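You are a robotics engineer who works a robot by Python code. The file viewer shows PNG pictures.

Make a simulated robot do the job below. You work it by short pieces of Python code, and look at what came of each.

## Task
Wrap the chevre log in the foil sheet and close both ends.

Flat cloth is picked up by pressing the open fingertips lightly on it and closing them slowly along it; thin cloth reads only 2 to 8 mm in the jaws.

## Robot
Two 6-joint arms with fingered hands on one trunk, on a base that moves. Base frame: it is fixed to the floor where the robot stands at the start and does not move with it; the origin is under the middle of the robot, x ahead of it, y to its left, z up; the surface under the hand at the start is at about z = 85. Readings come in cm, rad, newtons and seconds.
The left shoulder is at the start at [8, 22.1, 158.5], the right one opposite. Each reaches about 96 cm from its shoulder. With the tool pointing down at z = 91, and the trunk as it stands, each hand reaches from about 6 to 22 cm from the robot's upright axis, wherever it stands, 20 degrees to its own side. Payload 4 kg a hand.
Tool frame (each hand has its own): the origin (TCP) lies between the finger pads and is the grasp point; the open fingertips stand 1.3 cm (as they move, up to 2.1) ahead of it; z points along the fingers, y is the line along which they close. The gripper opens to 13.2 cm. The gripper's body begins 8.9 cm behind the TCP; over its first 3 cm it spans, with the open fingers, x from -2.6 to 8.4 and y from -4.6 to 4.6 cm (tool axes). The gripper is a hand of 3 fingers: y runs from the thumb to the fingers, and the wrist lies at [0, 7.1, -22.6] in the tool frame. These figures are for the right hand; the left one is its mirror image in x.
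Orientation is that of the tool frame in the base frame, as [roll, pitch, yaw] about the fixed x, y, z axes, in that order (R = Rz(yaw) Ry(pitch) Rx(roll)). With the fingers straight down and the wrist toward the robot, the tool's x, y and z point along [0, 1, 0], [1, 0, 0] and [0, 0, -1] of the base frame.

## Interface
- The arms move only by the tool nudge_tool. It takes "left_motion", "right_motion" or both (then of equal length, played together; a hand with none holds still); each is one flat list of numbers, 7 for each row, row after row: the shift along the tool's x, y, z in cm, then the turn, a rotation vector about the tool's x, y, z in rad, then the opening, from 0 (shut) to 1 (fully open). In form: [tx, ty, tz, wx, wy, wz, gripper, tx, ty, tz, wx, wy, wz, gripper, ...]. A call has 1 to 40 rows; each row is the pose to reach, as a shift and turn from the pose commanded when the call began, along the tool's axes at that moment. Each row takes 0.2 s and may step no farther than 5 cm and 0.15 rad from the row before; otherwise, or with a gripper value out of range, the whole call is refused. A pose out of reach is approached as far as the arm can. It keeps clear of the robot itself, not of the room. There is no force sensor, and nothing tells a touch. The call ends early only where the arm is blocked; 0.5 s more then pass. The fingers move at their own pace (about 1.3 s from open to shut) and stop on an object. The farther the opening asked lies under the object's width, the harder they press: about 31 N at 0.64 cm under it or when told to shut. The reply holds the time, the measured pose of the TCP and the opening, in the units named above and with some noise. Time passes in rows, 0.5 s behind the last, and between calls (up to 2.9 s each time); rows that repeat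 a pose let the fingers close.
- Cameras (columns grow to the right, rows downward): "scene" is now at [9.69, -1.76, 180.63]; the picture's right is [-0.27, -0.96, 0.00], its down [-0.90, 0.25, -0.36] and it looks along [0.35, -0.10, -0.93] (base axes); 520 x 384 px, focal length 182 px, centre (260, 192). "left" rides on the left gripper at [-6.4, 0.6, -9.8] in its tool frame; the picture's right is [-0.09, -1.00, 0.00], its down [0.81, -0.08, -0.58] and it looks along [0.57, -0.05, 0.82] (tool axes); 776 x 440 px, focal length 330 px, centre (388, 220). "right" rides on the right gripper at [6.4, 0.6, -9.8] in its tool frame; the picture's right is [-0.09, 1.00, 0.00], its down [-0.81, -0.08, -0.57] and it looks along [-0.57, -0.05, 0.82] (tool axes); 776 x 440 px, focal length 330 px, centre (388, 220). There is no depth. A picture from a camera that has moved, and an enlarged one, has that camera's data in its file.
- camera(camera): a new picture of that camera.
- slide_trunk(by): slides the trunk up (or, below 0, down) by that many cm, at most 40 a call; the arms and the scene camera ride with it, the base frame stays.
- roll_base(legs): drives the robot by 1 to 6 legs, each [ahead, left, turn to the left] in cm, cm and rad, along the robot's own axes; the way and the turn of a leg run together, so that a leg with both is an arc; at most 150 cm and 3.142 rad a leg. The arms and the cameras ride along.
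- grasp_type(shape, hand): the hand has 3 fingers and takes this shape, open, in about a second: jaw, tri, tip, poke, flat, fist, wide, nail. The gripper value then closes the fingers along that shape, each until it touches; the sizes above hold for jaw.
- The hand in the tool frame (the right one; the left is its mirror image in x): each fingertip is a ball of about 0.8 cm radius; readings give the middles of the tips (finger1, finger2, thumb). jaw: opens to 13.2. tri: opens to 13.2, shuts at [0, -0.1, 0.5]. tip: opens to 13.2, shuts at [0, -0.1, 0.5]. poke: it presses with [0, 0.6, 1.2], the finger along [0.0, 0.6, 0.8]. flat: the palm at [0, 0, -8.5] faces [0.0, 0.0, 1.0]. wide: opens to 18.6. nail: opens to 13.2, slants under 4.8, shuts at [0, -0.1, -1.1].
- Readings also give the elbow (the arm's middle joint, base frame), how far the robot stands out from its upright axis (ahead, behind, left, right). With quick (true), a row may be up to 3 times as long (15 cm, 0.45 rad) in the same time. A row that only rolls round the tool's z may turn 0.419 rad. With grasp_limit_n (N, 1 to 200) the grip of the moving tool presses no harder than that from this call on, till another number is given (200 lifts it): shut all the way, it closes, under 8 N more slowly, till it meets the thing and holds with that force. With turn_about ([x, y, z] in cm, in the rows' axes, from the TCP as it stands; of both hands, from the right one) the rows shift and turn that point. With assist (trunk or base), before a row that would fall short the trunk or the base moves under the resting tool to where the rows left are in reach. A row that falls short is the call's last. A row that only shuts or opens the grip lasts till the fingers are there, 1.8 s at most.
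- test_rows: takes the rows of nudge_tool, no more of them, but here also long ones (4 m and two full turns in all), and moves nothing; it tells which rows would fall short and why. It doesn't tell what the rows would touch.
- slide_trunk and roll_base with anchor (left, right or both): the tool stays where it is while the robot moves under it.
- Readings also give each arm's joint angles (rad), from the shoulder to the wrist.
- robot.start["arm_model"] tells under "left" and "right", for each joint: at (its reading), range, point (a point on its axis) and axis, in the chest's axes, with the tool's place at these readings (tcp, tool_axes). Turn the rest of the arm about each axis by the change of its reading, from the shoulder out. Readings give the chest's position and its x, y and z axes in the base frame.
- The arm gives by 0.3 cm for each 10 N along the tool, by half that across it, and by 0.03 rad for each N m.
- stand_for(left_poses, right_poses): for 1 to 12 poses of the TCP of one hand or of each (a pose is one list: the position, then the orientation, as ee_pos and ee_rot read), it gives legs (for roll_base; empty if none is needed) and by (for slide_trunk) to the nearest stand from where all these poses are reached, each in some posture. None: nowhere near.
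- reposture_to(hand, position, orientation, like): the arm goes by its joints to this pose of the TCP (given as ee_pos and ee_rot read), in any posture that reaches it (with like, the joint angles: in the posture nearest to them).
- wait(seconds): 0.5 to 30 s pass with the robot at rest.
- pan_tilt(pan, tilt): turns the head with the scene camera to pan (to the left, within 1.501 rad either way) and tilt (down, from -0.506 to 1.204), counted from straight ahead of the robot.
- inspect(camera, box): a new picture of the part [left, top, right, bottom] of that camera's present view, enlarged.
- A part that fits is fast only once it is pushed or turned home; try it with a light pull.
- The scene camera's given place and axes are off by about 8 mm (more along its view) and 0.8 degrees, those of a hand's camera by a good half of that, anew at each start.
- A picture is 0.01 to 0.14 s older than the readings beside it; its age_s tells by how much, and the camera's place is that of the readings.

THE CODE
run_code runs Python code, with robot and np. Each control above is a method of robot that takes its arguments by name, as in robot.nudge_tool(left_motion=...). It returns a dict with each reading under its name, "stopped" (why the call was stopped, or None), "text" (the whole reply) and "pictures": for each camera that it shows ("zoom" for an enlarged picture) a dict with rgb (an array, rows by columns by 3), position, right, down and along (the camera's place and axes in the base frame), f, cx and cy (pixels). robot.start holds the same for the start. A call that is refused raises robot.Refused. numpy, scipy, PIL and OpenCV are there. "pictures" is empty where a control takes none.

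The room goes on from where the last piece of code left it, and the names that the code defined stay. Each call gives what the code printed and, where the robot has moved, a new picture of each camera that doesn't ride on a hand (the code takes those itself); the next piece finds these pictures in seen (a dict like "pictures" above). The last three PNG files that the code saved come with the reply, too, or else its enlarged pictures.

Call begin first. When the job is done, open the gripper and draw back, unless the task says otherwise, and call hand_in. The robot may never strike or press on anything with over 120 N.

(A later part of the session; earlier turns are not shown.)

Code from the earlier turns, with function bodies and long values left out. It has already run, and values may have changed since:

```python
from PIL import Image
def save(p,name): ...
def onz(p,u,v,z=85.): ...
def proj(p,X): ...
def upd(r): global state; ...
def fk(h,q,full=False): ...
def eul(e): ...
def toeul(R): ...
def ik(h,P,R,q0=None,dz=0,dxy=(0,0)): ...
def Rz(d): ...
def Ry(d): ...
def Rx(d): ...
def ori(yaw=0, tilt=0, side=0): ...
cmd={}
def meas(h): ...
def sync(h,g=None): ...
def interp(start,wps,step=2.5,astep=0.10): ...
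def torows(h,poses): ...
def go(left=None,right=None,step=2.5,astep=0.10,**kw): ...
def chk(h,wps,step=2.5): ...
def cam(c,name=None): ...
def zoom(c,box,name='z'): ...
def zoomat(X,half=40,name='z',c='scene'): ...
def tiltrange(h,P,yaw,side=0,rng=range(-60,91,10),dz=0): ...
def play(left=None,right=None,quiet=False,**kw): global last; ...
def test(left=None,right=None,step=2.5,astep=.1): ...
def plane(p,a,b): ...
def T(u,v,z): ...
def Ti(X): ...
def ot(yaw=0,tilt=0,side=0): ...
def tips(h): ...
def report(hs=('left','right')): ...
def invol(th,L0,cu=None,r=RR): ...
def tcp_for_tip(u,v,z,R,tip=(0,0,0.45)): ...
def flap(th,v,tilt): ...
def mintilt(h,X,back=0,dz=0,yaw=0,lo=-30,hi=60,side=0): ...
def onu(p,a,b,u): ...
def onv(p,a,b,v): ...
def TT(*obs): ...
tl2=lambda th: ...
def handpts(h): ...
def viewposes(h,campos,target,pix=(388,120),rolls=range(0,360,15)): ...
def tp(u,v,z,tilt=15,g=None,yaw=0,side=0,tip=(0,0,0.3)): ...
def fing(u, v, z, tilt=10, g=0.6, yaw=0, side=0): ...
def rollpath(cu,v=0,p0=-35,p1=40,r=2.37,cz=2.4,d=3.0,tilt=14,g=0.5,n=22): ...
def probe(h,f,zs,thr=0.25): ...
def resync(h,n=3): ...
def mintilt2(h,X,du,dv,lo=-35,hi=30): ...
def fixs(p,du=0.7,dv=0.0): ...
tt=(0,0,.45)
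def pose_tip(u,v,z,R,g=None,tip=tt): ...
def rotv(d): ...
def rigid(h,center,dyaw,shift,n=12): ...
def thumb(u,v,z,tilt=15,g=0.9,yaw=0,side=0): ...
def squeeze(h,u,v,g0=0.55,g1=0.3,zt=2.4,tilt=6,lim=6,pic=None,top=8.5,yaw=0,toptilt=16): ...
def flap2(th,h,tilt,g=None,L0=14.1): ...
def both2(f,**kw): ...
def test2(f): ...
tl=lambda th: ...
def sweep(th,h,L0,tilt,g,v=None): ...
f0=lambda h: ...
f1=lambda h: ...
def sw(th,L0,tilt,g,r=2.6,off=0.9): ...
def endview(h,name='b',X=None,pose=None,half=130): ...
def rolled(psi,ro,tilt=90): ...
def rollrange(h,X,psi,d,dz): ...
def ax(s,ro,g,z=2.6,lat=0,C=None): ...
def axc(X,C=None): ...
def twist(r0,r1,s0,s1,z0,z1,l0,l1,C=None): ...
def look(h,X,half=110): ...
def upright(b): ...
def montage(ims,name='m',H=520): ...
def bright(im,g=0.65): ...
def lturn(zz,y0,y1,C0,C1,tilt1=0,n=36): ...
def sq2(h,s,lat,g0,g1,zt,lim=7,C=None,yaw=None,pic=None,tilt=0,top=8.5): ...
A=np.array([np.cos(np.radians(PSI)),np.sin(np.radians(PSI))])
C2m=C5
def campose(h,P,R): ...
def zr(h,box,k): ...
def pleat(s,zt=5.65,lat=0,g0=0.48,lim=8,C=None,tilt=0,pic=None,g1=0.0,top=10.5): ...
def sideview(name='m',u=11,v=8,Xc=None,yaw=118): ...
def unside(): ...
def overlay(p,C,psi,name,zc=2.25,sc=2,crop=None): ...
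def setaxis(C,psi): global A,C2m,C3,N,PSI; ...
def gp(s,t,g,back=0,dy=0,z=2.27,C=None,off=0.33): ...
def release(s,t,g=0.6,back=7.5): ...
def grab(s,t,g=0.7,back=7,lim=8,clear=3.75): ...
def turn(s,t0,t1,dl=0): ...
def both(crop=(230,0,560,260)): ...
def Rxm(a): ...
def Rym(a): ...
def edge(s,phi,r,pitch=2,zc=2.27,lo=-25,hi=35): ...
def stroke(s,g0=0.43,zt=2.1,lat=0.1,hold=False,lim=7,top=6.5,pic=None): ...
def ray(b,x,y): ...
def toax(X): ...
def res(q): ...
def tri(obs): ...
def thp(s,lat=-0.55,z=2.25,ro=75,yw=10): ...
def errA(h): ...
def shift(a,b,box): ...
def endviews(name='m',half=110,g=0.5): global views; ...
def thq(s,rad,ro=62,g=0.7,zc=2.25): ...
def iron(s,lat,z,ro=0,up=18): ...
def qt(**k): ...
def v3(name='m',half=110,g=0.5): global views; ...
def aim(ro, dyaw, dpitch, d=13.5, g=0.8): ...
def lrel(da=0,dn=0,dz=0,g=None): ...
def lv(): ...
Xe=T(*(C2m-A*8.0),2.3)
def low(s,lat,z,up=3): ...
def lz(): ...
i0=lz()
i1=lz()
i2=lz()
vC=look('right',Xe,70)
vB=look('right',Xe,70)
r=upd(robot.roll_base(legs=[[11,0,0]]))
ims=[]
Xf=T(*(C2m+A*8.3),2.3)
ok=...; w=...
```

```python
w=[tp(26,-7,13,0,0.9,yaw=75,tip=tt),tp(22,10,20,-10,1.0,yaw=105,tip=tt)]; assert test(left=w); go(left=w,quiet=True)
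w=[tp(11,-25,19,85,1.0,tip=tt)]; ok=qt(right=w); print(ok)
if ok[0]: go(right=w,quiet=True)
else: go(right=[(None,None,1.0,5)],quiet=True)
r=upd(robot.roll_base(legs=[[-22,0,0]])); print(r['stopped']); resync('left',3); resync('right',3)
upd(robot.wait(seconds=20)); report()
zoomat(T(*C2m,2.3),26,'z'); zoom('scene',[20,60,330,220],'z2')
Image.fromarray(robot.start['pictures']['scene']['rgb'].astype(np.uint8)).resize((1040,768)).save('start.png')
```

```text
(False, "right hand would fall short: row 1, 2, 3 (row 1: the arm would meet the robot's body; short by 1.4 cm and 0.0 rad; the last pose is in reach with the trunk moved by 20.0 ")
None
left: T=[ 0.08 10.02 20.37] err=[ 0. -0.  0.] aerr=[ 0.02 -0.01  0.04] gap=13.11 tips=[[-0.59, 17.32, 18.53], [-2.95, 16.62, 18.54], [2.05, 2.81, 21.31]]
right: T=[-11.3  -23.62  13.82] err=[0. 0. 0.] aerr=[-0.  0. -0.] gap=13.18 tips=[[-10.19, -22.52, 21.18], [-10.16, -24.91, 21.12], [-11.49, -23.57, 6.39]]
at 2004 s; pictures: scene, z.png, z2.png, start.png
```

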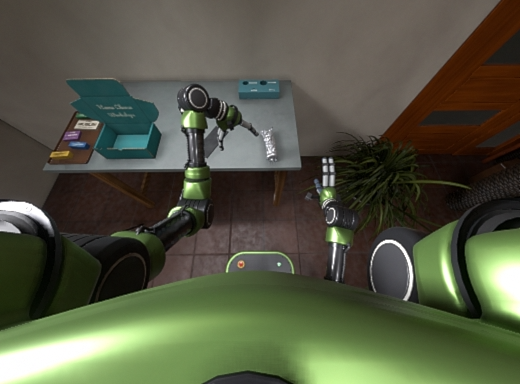

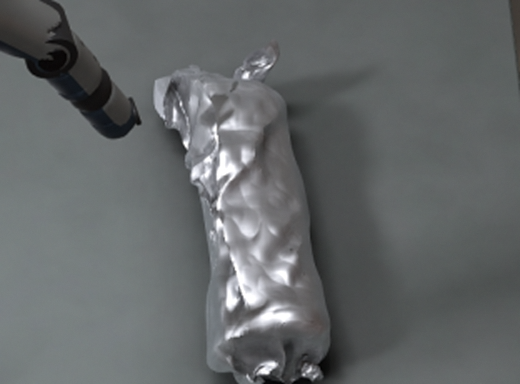

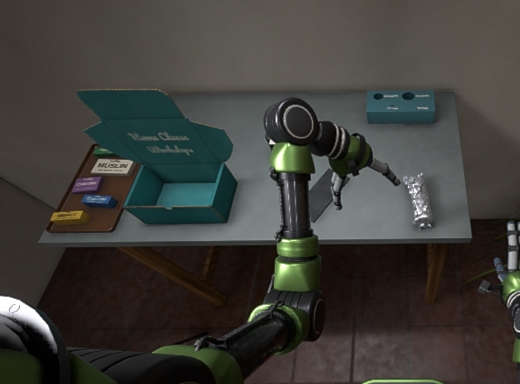

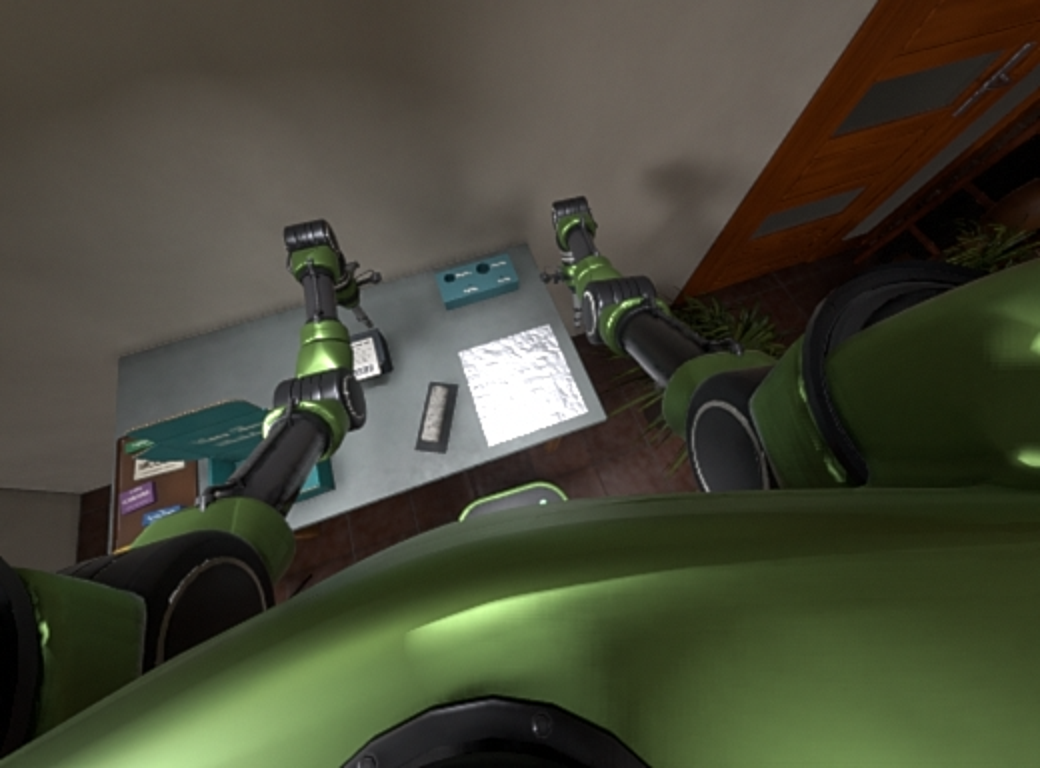

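```python
r=upd(robot.slide_trunk(by=12)); print(r['stopped']); resync('left',2); resync('right',2); report()
p=robot.camera(camera='left')['pictures']['left']; print(proj(p,T(*C2m,2.3)))
zoomat(T(*C2m,2.3),24,'z'); zoom('scene',[30,70,320,220],'z2')
```

```text
None
left: T=[ 0.14 10.02 32.45] err=[ 0.   -0.    0.01] aerr=[-0.    0.    0.03] gap=13.11 tips=[[-0.52, 17.31, 30.61], [-2.88, 16.62, 30.62], [2.1, 2.81, 33.39]]
right: T=[-11.23 -23.76  25.76] err=[0.   0.   0.01] aerr=[ 0. -0. -0.] gap=13.18 tips=[[-10.12, -22.65, 33.12], [-10.09, -25.04, 33.06], [-11.42, -23.7, 18.33]]
[499.38 -16.4 ]
at 2008 s; pictures: scene, z.png, z2.png
```

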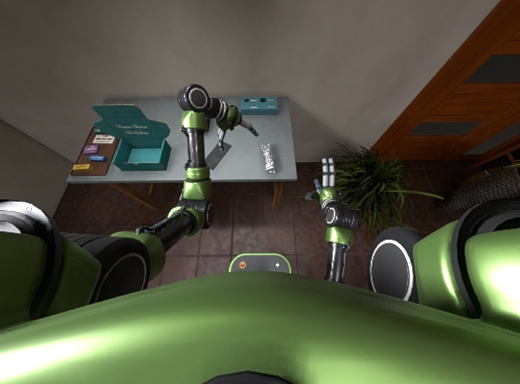

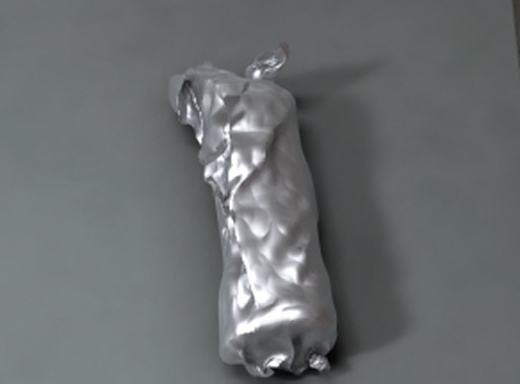

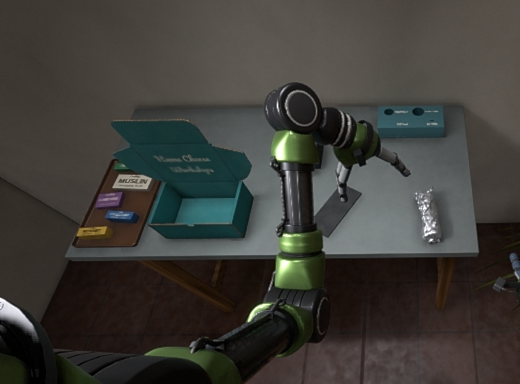

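Request:
hand_in()

```text
Handed in.
```

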